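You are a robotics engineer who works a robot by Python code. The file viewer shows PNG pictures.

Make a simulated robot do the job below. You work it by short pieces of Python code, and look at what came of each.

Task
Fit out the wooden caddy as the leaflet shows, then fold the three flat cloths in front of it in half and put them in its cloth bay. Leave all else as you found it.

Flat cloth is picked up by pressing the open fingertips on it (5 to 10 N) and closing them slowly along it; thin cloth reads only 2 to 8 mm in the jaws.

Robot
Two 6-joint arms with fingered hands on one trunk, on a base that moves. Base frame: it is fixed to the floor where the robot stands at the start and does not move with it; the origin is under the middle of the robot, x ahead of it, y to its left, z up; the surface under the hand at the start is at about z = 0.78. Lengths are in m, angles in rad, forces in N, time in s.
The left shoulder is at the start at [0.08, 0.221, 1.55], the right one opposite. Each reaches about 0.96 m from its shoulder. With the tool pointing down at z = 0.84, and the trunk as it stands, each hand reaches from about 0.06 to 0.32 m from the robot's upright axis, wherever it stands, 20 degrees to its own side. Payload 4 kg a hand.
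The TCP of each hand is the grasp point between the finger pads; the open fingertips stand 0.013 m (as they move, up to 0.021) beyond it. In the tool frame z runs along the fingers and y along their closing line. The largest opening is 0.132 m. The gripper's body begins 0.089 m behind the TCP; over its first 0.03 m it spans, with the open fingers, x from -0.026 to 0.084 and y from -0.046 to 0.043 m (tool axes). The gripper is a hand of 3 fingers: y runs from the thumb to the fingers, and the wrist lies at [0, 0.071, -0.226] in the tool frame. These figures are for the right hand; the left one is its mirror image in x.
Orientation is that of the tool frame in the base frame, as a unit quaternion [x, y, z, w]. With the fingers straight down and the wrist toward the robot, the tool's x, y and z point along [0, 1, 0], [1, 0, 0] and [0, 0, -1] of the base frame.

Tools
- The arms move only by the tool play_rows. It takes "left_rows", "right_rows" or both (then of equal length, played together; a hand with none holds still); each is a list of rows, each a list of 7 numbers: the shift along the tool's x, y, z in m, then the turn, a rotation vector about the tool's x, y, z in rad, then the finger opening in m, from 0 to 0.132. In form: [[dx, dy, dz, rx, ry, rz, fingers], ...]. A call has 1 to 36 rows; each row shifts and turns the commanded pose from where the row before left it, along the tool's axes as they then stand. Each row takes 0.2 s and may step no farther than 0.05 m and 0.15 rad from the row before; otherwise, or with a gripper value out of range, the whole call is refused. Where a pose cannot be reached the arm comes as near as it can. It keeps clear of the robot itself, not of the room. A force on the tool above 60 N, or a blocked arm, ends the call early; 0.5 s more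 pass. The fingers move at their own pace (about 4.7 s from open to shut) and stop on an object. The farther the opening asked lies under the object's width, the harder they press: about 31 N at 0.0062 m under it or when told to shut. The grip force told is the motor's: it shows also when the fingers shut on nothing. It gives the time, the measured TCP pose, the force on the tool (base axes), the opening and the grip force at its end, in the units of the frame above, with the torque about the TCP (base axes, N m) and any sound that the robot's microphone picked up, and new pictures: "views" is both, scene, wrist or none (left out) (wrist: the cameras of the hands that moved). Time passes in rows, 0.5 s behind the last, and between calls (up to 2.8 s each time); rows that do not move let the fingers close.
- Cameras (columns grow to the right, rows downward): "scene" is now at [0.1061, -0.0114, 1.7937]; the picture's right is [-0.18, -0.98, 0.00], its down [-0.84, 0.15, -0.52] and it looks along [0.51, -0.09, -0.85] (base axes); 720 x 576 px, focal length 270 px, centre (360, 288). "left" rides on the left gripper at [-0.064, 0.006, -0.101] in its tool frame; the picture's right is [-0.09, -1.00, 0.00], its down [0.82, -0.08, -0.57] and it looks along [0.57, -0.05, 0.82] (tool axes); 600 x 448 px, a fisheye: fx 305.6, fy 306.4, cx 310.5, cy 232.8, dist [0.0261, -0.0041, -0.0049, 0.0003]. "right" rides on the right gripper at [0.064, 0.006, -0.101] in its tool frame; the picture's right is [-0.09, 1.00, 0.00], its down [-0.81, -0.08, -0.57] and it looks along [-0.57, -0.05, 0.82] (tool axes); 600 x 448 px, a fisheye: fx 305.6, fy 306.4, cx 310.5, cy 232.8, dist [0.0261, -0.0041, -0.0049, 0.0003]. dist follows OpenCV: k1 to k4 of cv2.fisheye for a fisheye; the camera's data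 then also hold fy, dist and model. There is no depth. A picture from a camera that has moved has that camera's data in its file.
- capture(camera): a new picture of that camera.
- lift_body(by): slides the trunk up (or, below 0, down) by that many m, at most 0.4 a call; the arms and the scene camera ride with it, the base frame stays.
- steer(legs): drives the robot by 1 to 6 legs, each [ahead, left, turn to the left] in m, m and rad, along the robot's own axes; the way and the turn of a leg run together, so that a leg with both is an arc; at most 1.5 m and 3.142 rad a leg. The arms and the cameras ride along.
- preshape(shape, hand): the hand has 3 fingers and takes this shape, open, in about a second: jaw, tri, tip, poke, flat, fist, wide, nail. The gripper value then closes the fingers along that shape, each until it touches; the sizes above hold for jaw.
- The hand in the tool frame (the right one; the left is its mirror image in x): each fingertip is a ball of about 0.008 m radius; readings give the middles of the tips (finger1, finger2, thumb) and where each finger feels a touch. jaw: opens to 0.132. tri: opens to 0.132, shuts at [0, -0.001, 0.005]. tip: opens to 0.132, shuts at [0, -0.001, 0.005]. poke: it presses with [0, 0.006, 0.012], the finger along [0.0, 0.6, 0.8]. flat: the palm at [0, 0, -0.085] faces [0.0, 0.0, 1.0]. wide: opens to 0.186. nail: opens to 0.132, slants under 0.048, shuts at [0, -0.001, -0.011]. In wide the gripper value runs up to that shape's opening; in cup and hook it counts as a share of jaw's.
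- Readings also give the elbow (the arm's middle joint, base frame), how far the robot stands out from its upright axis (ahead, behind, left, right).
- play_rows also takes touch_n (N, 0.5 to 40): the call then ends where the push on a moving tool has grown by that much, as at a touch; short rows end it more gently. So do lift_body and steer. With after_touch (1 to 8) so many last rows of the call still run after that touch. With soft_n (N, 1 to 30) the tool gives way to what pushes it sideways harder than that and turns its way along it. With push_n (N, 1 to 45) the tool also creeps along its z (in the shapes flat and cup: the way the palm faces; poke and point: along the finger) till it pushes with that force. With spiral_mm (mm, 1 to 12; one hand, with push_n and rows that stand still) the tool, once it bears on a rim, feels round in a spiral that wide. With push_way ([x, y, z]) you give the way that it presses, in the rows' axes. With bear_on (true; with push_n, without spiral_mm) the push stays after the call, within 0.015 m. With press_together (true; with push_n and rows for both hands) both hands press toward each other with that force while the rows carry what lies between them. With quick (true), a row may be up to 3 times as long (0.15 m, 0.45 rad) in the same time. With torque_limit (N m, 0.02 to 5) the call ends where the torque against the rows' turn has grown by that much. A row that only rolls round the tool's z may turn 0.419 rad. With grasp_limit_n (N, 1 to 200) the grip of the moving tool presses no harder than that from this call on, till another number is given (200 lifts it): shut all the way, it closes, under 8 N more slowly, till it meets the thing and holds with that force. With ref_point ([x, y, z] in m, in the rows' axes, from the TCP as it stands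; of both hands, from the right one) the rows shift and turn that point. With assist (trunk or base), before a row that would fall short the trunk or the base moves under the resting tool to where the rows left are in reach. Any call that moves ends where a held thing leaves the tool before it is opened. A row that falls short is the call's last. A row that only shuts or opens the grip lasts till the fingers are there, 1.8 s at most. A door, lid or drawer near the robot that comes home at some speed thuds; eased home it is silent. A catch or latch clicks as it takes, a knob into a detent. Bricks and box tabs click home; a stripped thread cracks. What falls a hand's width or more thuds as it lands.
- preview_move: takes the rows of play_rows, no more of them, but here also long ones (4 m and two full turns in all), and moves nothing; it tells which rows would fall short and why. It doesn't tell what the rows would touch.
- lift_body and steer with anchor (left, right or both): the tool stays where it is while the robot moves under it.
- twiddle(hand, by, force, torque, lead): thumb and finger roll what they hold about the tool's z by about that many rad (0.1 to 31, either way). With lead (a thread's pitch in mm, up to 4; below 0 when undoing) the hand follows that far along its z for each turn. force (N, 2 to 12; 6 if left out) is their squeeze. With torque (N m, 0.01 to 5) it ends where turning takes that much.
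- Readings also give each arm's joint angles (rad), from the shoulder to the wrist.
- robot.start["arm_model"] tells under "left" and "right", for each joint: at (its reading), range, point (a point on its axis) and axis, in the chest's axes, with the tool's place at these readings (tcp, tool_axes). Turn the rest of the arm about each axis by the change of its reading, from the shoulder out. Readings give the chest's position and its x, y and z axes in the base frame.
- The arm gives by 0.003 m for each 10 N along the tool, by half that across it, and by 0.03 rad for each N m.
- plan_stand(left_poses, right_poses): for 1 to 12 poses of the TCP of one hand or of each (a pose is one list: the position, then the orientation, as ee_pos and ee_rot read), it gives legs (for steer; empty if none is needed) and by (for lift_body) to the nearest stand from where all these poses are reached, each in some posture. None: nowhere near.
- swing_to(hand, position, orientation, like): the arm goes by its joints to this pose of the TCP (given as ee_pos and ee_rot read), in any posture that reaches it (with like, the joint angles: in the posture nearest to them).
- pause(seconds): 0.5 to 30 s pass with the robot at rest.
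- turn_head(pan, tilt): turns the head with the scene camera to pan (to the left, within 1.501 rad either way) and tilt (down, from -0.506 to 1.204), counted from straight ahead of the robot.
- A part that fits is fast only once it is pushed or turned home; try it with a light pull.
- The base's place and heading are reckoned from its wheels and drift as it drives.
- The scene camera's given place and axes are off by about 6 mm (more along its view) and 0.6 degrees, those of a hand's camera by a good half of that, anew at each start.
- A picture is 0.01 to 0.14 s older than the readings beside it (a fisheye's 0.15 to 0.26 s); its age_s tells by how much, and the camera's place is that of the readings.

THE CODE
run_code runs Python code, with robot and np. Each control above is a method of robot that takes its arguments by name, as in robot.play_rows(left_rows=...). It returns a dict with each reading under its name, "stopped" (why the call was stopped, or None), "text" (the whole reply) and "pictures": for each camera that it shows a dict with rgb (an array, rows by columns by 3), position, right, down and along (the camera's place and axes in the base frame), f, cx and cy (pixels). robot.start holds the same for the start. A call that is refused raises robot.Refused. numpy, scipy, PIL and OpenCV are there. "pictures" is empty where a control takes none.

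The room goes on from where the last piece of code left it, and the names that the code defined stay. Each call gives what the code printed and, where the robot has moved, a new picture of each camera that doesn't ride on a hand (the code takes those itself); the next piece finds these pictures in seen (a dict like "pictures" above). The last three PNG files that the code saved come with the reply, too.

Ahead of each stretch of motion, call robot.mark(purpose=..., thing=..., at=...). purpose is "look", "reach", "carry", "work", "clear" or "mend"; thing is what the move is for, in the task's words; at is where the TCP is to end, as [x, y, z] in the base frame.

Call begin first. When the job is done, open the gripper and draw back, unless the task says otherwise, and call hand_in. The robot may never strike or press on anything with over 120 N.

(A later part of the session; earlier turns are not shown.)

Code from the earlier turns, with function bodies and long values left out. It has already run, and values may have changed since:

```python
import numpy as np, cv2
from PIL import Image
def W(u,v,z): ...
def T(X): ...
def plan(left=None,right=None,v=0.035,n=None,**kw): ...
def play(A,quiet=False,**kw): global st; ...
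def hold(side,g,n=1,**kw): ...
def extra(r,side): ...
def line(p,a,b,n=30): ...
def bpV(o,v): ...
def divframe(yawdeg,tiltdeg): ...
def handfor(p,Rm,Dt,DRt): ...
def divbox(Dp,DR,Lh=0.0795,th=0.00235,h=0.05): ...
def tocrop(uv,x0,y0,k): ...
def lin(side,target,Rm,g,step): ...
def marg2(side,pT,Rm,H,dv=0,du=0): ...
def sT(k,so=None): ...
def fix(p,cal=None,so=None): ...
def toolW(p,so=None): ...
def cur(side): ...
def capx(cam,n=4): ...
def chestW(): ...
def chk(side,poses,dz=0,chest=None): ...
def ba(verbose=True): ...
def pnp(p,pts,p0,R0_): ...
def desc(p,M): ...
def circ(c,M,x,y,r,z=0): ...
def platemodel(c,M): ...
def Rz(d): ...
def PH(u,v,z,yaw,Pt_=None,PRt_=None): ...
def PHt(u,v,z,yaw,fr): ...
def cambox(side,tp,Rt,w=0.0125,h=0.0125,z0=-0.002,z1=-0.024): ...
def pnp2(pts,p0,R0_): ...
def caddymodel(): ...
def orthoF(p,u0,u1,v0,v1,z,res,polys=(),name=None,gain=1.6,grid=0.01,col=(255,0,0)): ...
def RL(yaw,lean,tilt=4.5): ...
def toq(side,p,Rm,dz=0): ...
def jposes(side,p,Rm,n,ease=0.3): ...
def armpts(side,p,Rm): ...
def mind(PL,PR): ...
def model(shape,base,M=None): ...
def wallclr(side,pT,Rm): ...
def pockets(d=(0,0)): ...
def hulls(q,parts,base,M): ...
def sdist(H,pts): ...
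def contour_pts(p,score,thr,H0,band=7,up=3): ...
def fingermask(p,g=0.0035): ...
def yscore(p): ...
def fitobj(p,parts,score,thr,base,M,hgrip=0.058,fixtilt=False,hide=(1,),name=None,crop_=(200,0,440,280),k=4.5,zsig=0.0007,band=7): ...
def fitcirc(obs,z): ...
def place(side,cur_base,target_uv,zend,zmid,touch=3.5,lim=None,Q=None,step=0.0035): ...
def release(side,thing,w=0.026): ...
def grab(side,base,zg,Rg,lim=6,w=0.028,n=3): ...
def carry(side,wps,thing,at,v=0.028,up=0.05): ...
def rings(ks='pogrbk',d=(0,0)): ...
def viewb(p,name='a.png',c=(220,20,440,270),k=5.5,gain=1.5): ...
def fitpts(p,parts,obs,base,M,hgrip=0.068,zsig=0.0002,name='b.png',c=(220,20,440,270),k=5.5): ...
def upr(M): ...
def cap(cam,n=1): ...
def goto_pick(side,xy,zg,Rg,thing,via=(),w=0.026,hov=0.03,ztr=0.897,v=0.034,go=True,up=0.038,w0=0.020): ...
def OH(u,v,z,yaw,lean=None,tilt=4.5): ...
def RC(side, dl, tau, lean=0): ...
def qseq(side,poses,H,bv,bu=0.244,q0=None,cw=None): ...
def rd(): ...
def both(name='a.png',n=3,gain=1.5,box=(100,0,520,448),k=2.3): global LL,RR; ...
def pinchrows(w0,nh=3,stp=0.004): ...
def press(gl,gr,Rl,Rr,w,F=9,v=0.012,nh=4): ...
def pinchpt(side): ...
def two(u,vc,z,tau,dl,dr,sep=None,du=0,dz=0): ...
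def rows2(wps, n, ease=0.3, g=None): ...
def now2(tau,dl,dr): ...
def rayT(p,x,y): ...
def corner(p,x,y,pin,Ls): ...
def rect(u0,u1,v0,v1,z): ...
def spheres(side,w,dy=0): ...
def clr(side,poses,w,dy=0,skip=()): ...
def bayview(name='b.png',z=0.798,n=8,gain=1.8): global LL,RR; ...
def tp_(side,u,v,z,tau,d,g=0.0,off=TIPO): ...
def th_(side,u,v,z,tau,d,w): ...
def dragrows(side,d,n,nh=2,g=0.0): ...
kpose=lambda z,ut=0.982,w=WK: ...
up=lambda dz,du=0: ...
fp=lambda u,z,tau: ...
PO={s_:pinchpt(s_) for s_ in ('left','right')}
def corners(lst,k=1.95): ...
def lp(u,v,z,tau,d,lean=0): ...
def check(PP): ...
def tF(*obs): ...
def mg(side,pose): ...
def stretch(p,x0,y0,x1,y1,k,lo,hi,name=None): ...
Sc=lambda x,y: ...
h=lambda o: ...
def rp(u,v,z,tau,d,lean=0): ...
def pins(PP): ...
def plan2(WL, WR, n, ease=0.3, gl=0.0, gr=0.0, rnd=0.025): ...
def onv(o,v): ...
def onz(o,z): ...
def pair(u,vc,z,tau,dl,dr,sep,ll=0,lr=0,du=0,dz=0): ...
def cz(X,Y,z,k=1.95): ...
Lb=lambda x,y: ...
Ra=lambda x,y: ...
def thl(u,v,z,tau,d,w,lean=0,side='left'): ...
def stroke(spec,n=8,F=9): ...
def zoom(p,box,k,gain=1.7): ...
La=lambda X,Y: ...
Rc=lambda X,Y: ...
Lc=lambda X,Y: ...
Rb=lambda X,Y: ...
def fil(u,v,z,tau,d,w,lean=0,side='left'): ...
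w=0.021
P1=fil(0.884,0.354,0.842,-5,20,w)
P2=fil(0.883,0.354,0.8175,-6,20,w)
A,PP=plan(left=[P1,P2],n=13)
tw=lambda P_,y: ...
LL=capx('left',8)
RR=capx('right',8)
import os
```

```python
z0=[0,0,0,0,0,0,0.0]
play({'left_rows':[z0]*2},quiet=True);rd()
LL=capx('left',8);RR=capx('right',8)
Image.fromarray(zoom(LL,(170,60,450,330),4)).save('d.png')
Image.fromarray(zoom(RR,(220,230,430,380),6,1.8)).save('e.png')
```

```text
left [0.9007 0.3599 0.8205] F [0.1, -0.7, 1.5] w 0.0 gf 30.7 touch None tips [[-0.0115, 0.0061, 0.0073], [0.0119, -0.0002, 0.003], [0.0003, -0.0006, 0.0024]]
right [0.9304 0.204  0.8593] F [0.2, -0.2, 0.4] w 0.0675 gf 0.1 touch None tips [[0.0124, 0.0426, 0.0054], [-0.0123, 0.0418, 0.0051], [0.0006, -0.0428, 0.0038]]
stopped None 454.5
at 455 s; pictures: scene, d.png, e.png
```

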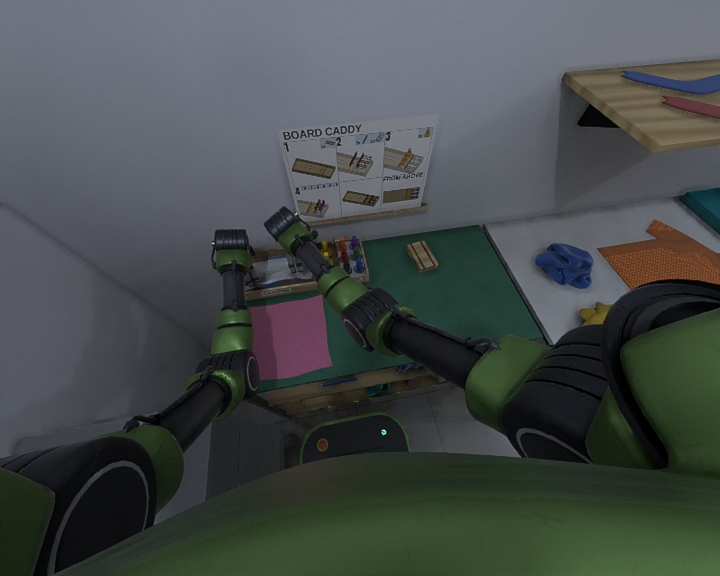

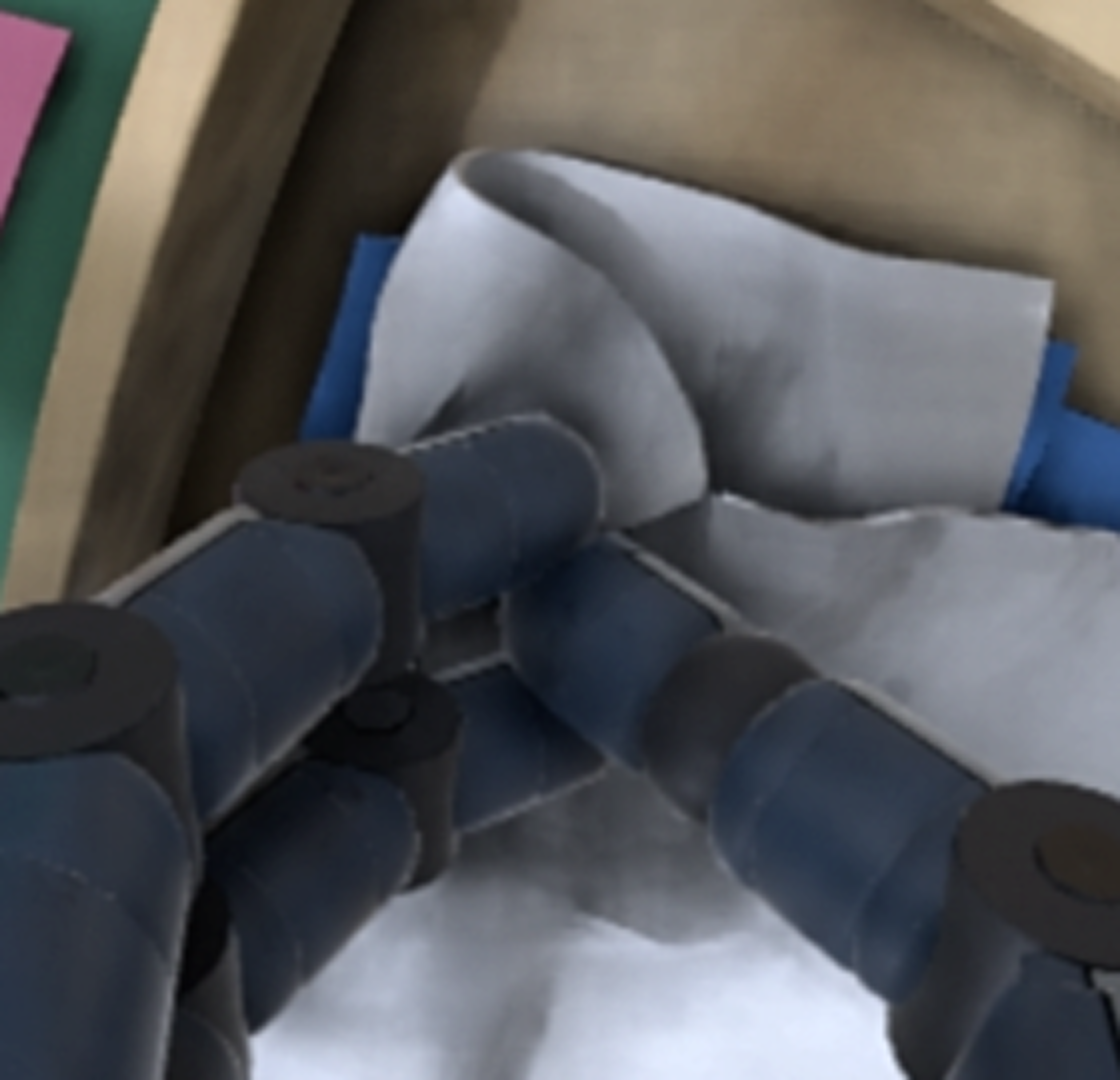

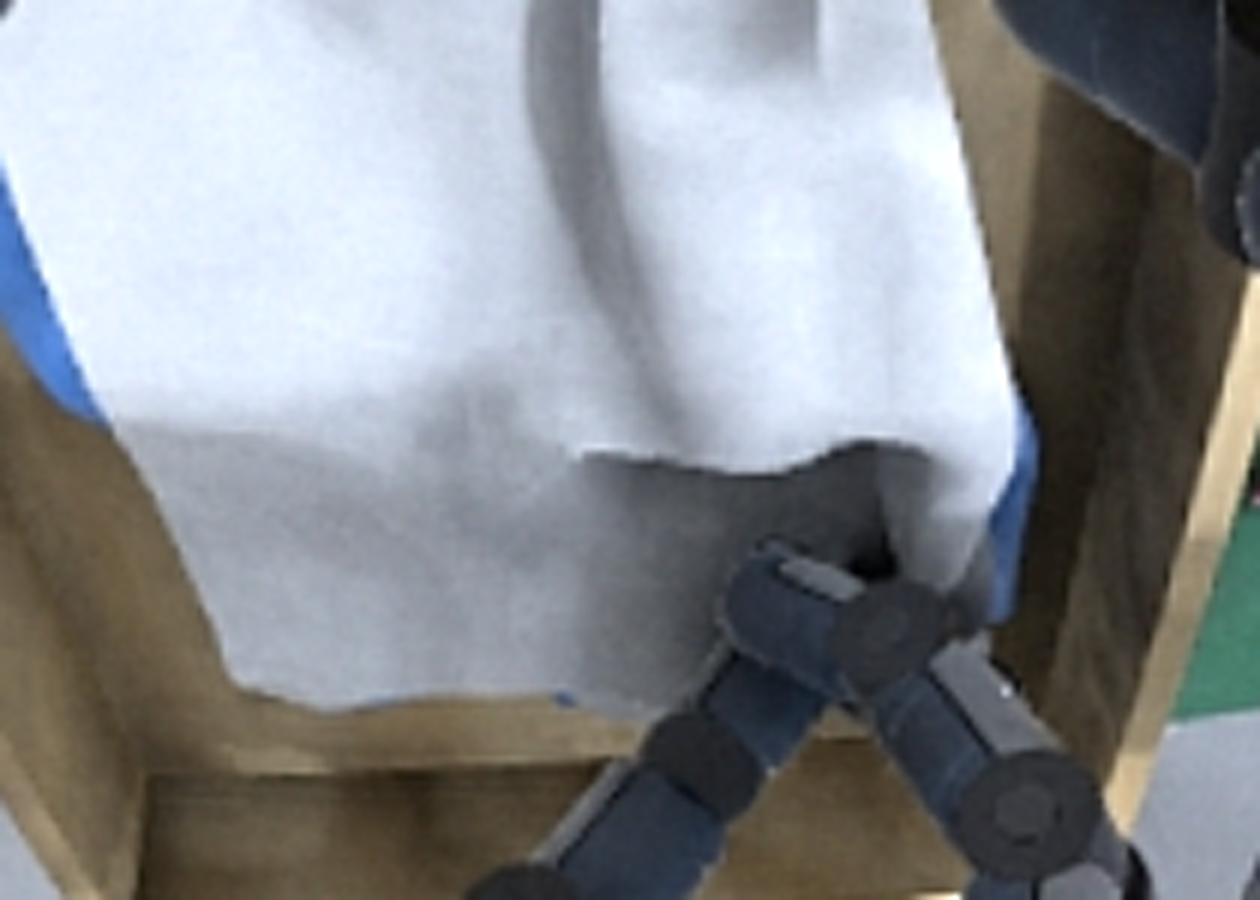

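```python
w=0.045
Pu=fil(0.895,0.356,0.832,-6,20,0.0);P1=fil(0.884,0.354,0.843,-4,20,w)
A,PP=plan(left=[(Pu[0],Pu[1],w),P1],n=5)
for i,r_ in enumerate(A['left_rows']): r_[6]=w if i>=1 else 0.0
print(clr('left',PP['left'][1:],w,skip=('floor',)))
robot.mark(purpose='mend',thing='white cloth',at=[float(x) for x in P1[0]])
play(A,quiet=True);rd()
LL=capx('left',8);RR=capx('right',8)
Image.fromarray(zoom(LL,(150,50,500,330),4)).save('d.png')
Image.fromarray(zoom(RR,(220,230,430,380),6,1.8)).save('e.png')
```

```text
left rows 5 min margin 0.19 at 1 end 0.19 [ 0.02  0.46  0.    1.36 -0.22 -1.21 -2.82]
[('front', (0.004, 0)), ('table', (0.0342, 0)), ('left', (0.0432, 3))]
left [0.9127 0.3649 0.846 ] F [0.4, -1.0, 0.3] w 0.0451 gf 0.0 touch None tips [[-0.0118, 0.0308, 0.0051], [0.0115, 0.0291, 0.0062], [-0.0002, -0.0317, 0.0044]]
right [0.9305 0.204  0.8593] F [0.4, -0.3, 0.5] w 0.0675 gf 0.1 touch None tips [[0.0124, 0.0426, 0.0054], [-0.0123, 0.0418, 0.0051], [0.0006, -0.0428, 0.0038]]
stopped None 456.1
at 456 s; pictures: scene, d.png, e.png
```

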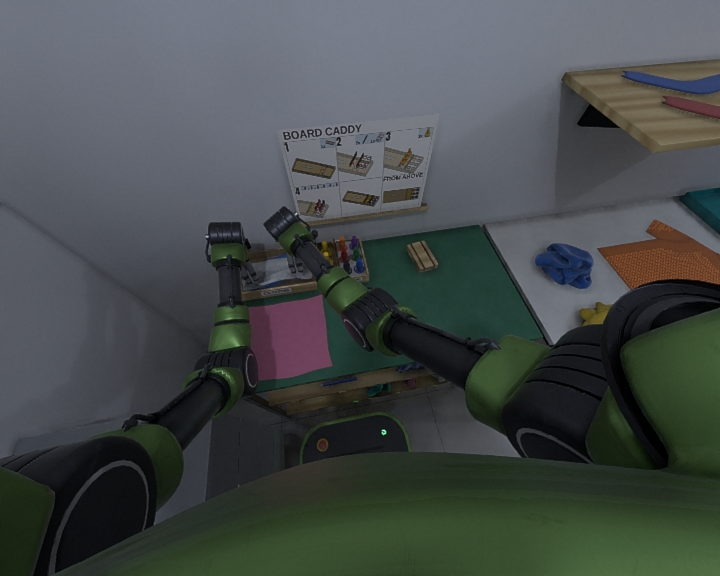

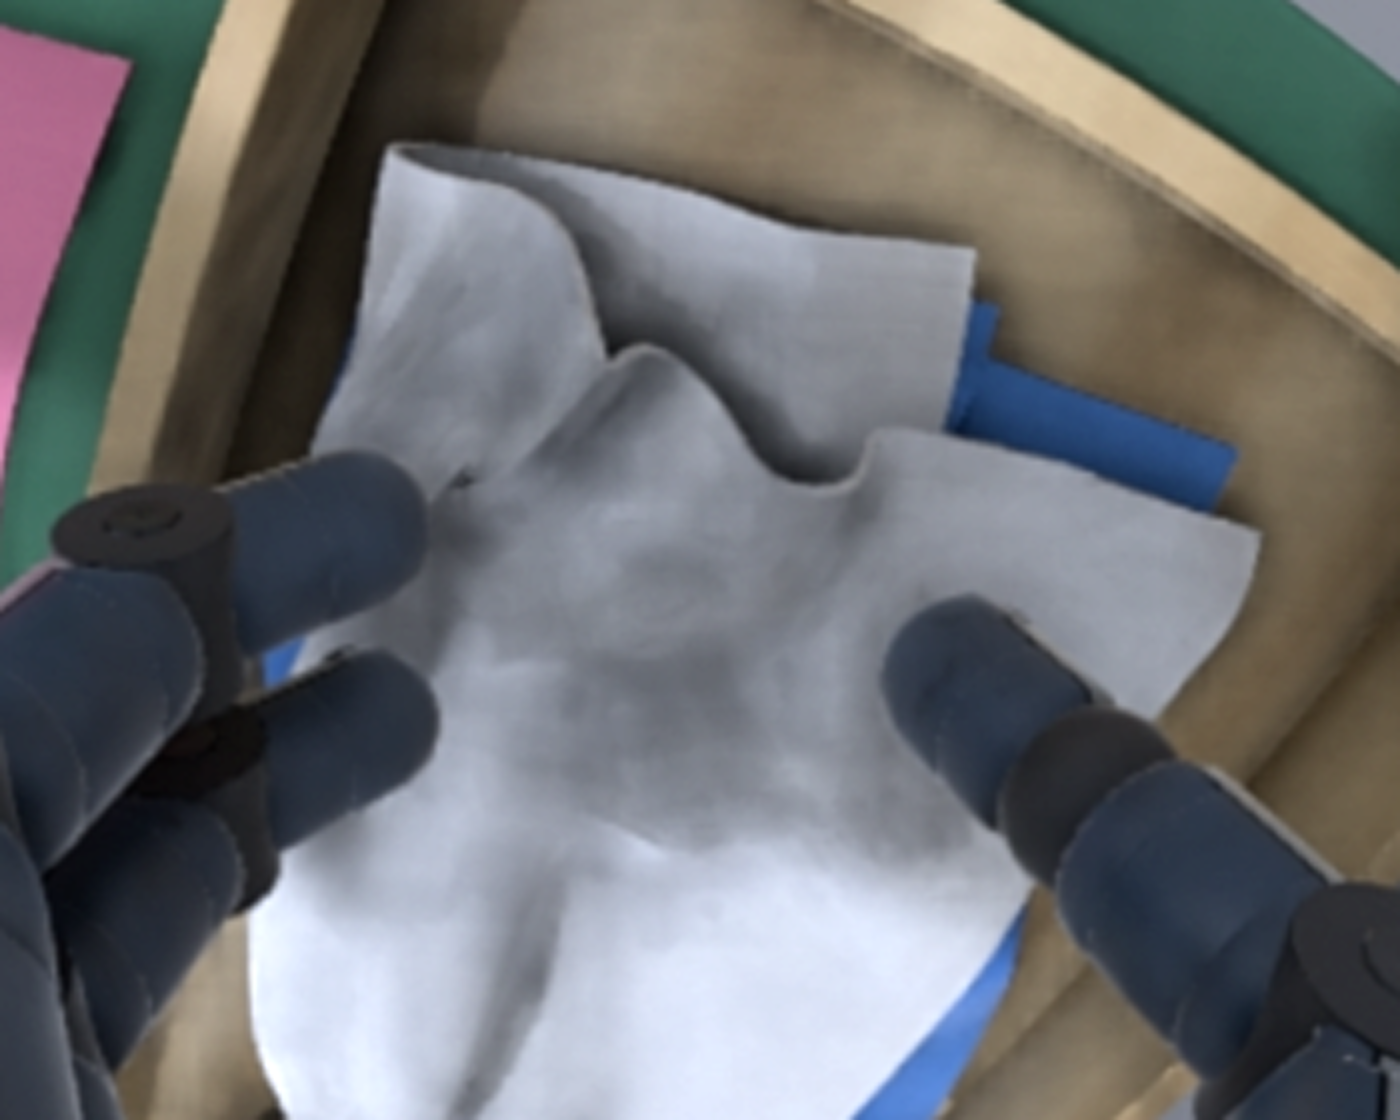

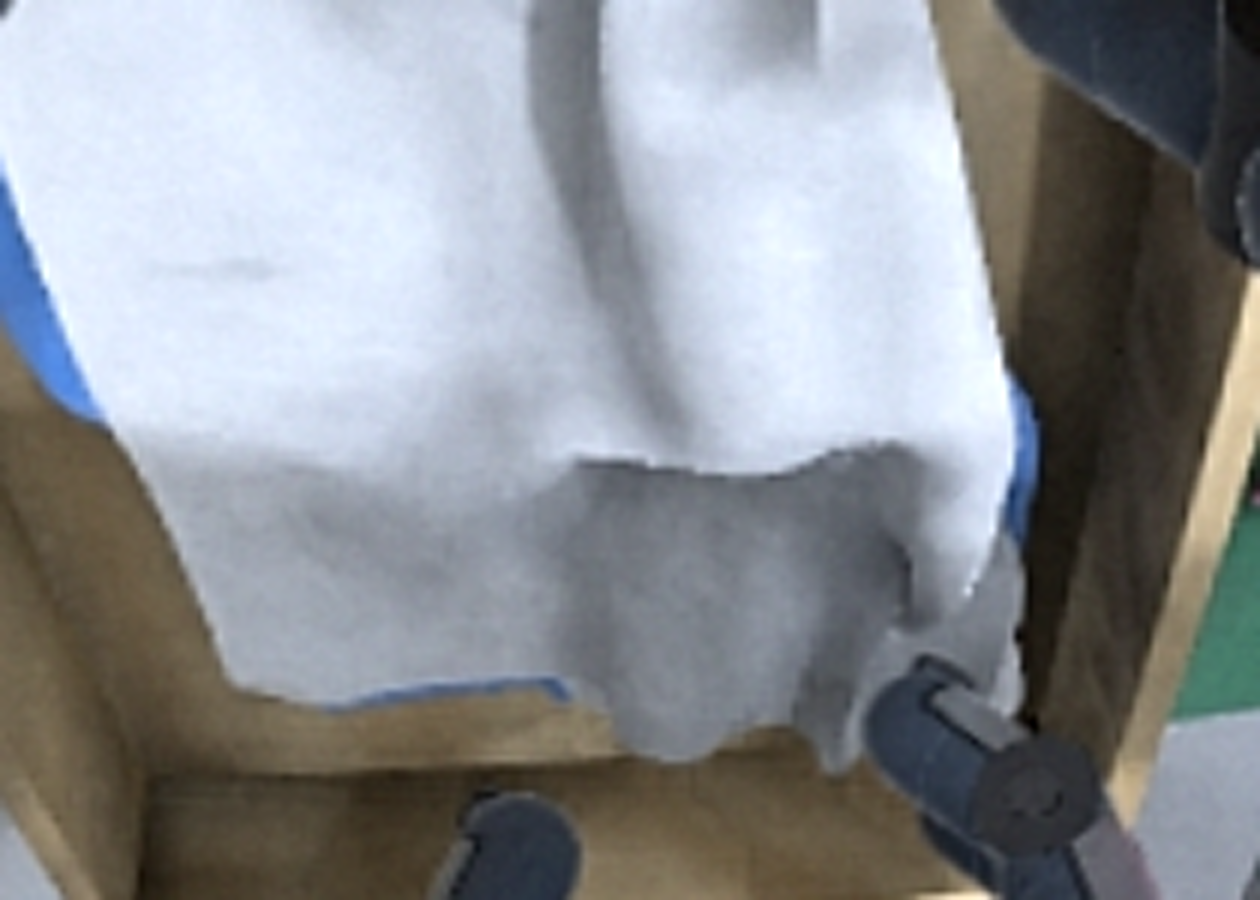

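```python
Ld=lambda X,Y:(LL,150+X/4,50+Y/4); Re=lambda X,Y:(RR,220+X/6,230+Y/6)
print('A',tF(Ld(608,358),Re(838,772)),'B',tF(Ld(815,490),Re(680,760)),'corner',tF(Ld(1258,537),Re(232,685)),'foot',tF(Ld(880,432),Re(605,712)))
w=0.040
P2=fil(0.8855,0.358,0.815,-3,20,w)
print('thumb',tw(P2,[0,-w/2-0.009,0.004]),'f',tw(P2,[0.012,w/2+0.008,0.005]),tw(P2,[-0.012,w/2+0.008,0.005]))
A,PP=plan(left=[P2],n=5)
for r_ in A['left_rows']: r_[6]=w
P3=fil(0.8855,0.358,0.809,-3,20,w)
print(clr('left',PP['left']+[P3[:2]],w,skip=('floor',)))
```

```text
A (array([0.897, 0.385, 0.824]), [0.0005, 0.0005], 1.277) B (array([0.922, 0.38 , 0.822]), [0.0011, 0.0011], 1.292) corner (array([0.992, 0.396, 0.793]), [0.0017, 0.0017], 1.331) foot (array([0.931, 0.386, 0.808]), [0.001, 0.001], 1.292)
thumb [0.939  0.3775 0.8132] f [0.8896 0.3467 0.8148] [0.8814 0.3693 0.8152]
left rows 5 min margin 0.19 at 0 end 0.2 [ 0.03  0.44  0.    1.31 -0.23 -1.13 -2.8 ]
[('front', (0.0007, 5)), ('table', (0.0167, 5)), ('left', (0.0321, 5))]
at 456 s; pictures: none, as the robot has not moved
```

```python
P2=fil(0.8865,0.352,0.8125,-4,20,w)
A,PP=plan(left=[P2],n=6)
for r_ in A['left_rows']: r_[6]=w
A['left_rows']+=[[0,0,0,0,0,0,w]]*2
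print(clr('left',PP['left'],w,skip=('floor',)))
robot.mark(purpose='mend',thing='white cloth',at=[float(x) for x in P2[0]])
play(A,quiet=True);rd()
LL=capx('left',8);RR=capx('right',8)
Image.fromarray(zoom(LL,(150,50,500,330),4)).save('d.png')
Image.fromarray(zoom(RR,(220,230,430,380),6,1.8)).save('e.png')
```

```text
left rows 6 min margin 0.19 at 0 end 0.21 [ 0.02  0.45  0.    1.28 -0.23 -1.13 -2.79]
[('front', (0.0037, 5)), ('table', (0.0193, 5)), ('left', (0.0385, 5))]
left [0.9129 0.3612 0.8158] F [1.0, -1.2, 0.7] w 0.0407 gf 0.1 touch None tips [[-0.0119, 0.0273, 0.0049], [0.0121, 0.0279, 0.0047], [-0.0006, -0.0297, 0.0042]]
right [0.9304 0.204  0.8593] F [0.6, -0.3, 0.5] w 0.0675 gf 0.1 touch None tips [[0.0124, 0.0426, 0.0054], [-0.0123, 0.0418, 0.0051], [0.0006, -0.0428, 0.0038]]
stopped None 457.7
at 458 s; pictures: scene, d.png, e.png
```

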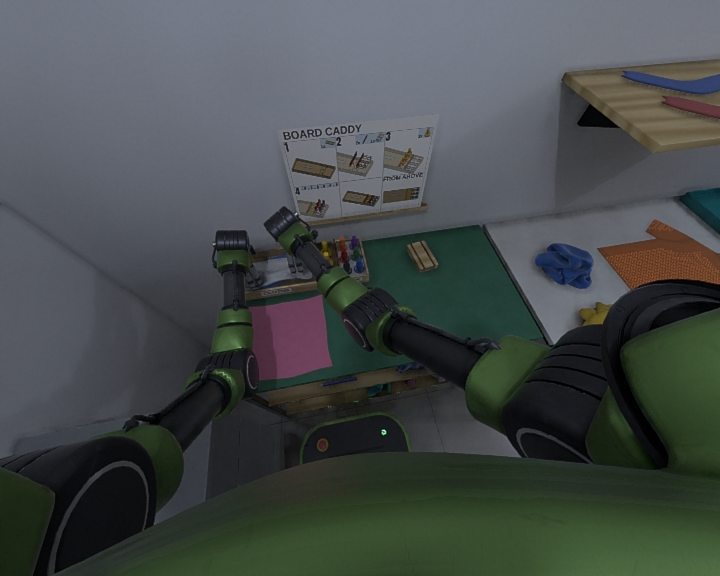

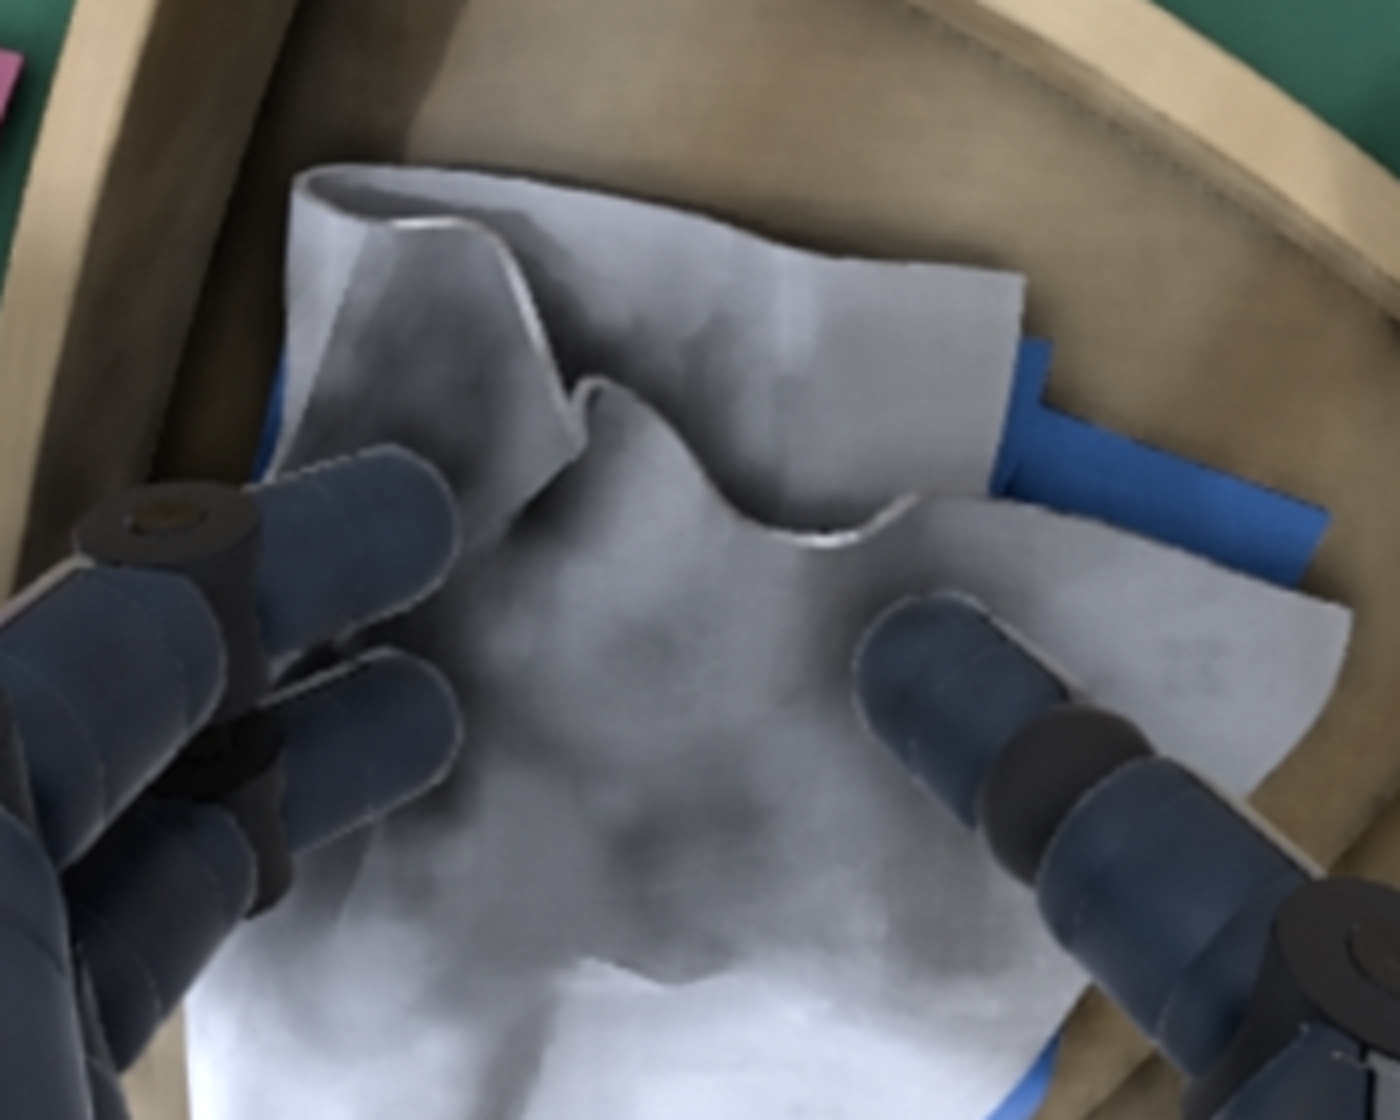

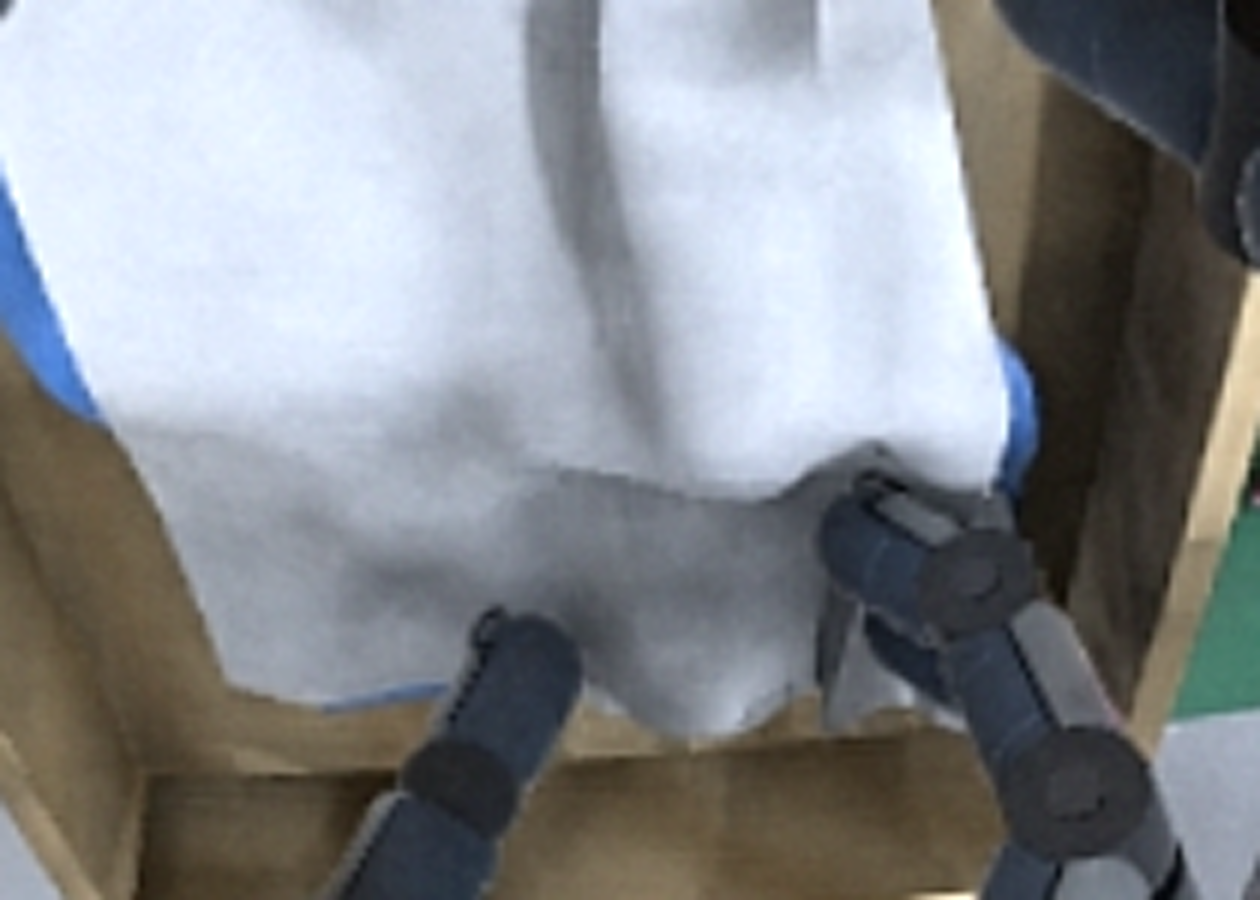

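```python
p,M=cur('left');d=M.T@np.array([0,0,-0.0032])
rows=[[*map(float,d*0.6),0,0,0,w],[*map(float,d*0.4),0,0,0,w],[0,0,0,0,0,0,0.0],[0,0,0,0,0,0,0.0]]
play({'left_rows':rows},quiet=True);rd()
LL=capx('left',8);RR=capx('right',8)
Image.fromarray(zoom(LL,(150,50,500,330),4)).save('d.png')
Image.fromarray(zoom(RR,(220,230,430,380),6,1.8)).save('e.png')
```

```text
left [0.9125 0.361  0.8133] F [0.4, -1.9, 3.5] w 0.0 gf 31.1 touch None tips [[-0.0119, 0.0084, 0.0067], [0.0123, 0.0061, 0.0061], [0.0003, -0.0092, 0.0042]]
right [0.9303 0.204  0.8594] F [0.6, -0.1, 0.4] w 0.0675 gf 0.0 touch None tips [[0.0124, 0.0426, 0.0054], [-0.0123, 0.0418, 0.0051], [0.0006, -0.0428, 0.0038]]
stopped None 461.5
at 462 s; pictures: scene, d.png, e.png
```

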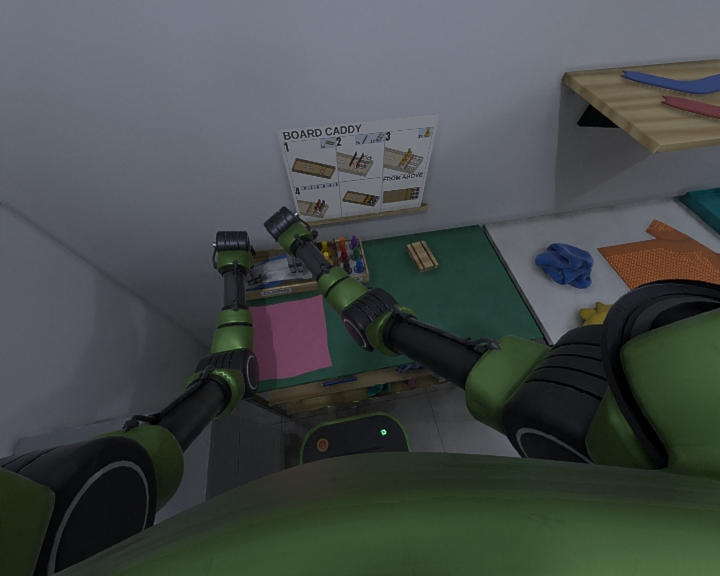

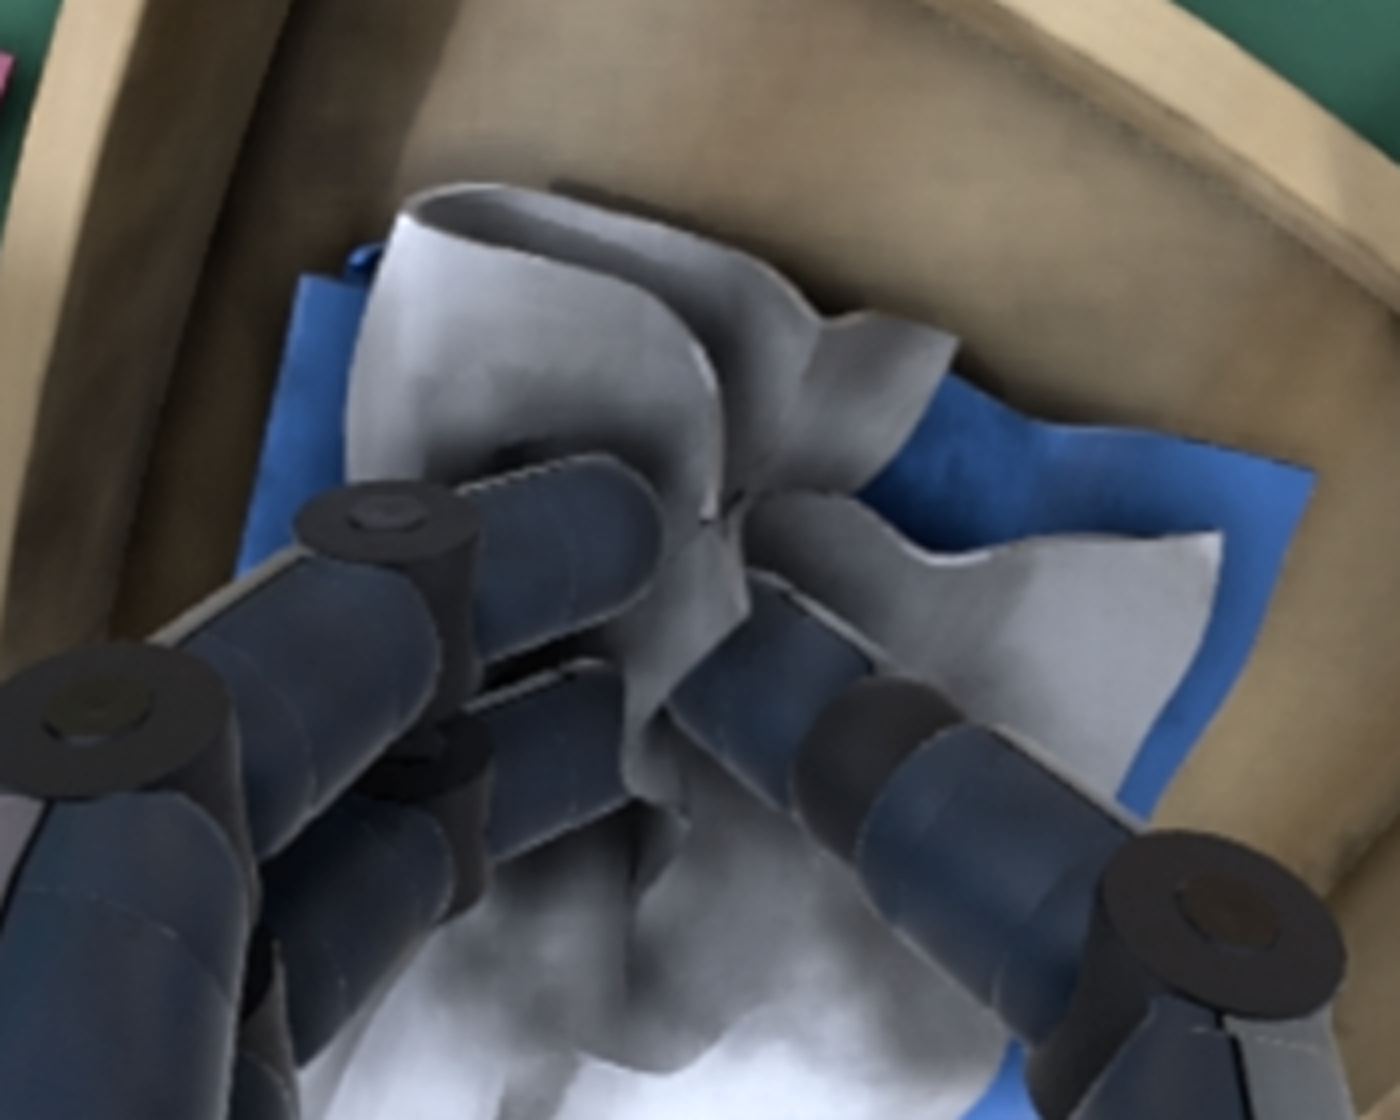

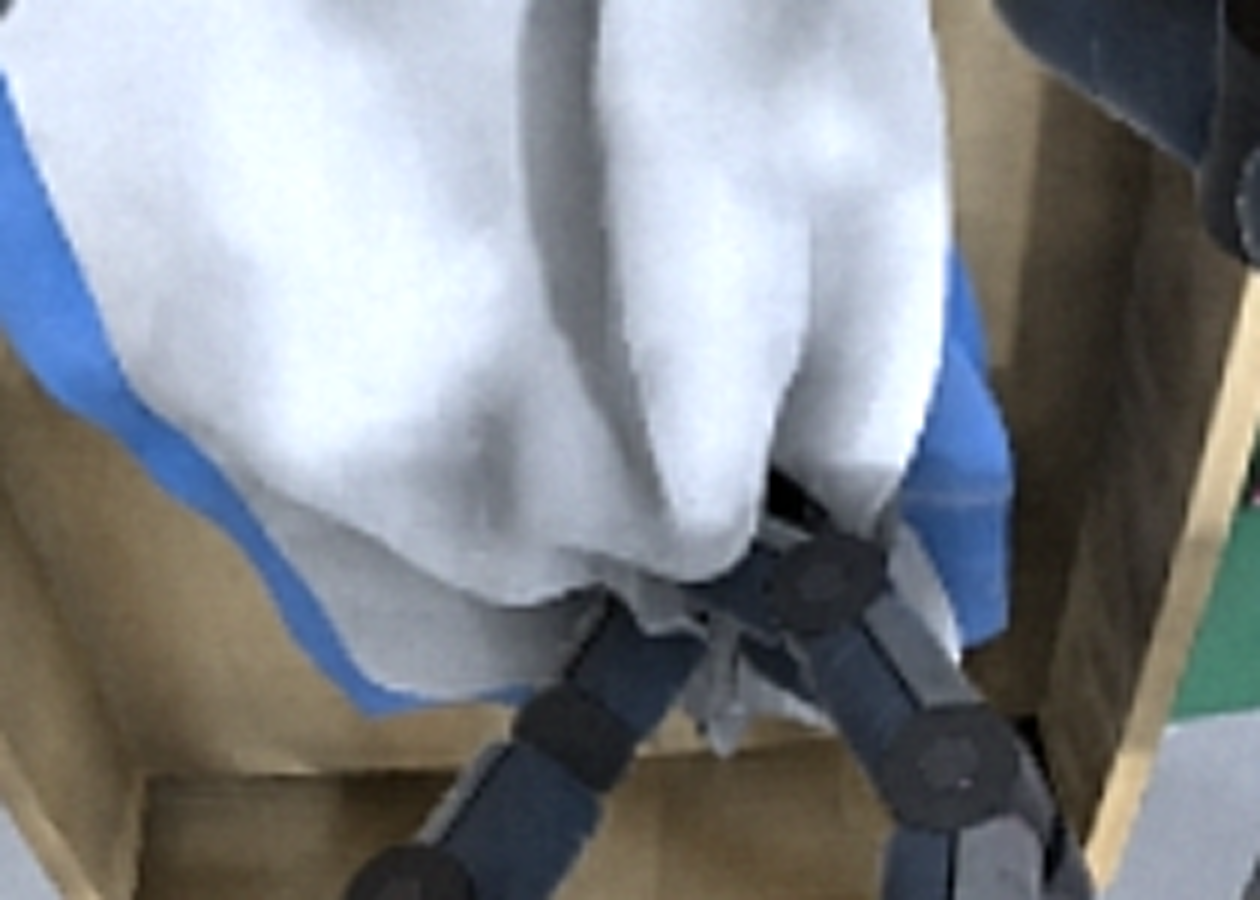

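```python
PO['left']=pinchpt('left')
PL=lp(0.925,0.342,0.90,4,20)
PR=(W(0.915,0.178,0.895),RC('right',2,2,0),0.067)
A,PP=plan2([lp(0.913,0.358,0.845,-2,20),PL],[(W(0.925,0.193,0.878),RC('right',0,-1,0),0.067),PR],10,gl=0.0,gr=0.067)
check(PP);print(clr('left',PP['left'],0,skip=('floor',)),clr('right',PP['right'],0.067))
```

```text
left [0.21 0.21 0.21 0.2  0.21 0.21 0.21 0.22 0.22 0.22] dq 0.04 [-0.02  0.43  0.    1.55 -0.25 -1.25 -2.78]
right [0.46 0.45 0.45 0.44 0.44 0.44 0.44 0.45 0.45 0.45] dq 0.04 [-0.52  0.63  0.    1.2  -0.39 -1.2  -2.55]
arms [0.14 0.14 0.14 0.14 0.14 0.14 0.14 0.14 0.14 0.14]
[('front', (0.0204, 0)), ('table', (0.022, 0)), ('left', (0.0454, 0))] [('ledge', (0.0078, 2)), ('leaf', (0.0213, 4)), ('wall', (0.0314, 0))]
at 462 s; pictures: none, as the robot has not moved
```

```python
robot.mark(purpose='mend',thing='white cloth',at=[float(x) for x in PL[0]])
play(A,quiet=True);rd()
both('a.png',n=6,box=(60,0,560,448),k=1.95,gain=1.7)
Image.fromarray(zoom(LL,(150,30,500,330),4)).save('d.png')
```

```text
left [0.9242 0.3424 0.9043] F [0.1, -0.3, -0.8] w 0.0 gf 30.4 touch None tips [[-0.0119, 0.0084, 0.0067], [0.0119, 0.0066, 0.0052], [0.0, -0.0069, 0.0036]]
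right [0.9156 0.1774 0.8948] F [0.3, 0.1, 0.3] w 0.0675 gf 0.0 touch None tips [[0.0124, 0.0426, 0.0054], [-0.0123, 0.0418, 0.0051], [0.0006, -0.0428, 0.0038]]
stopped None 464.5
at 464 s; pictures: scene, a.png, d.png
```

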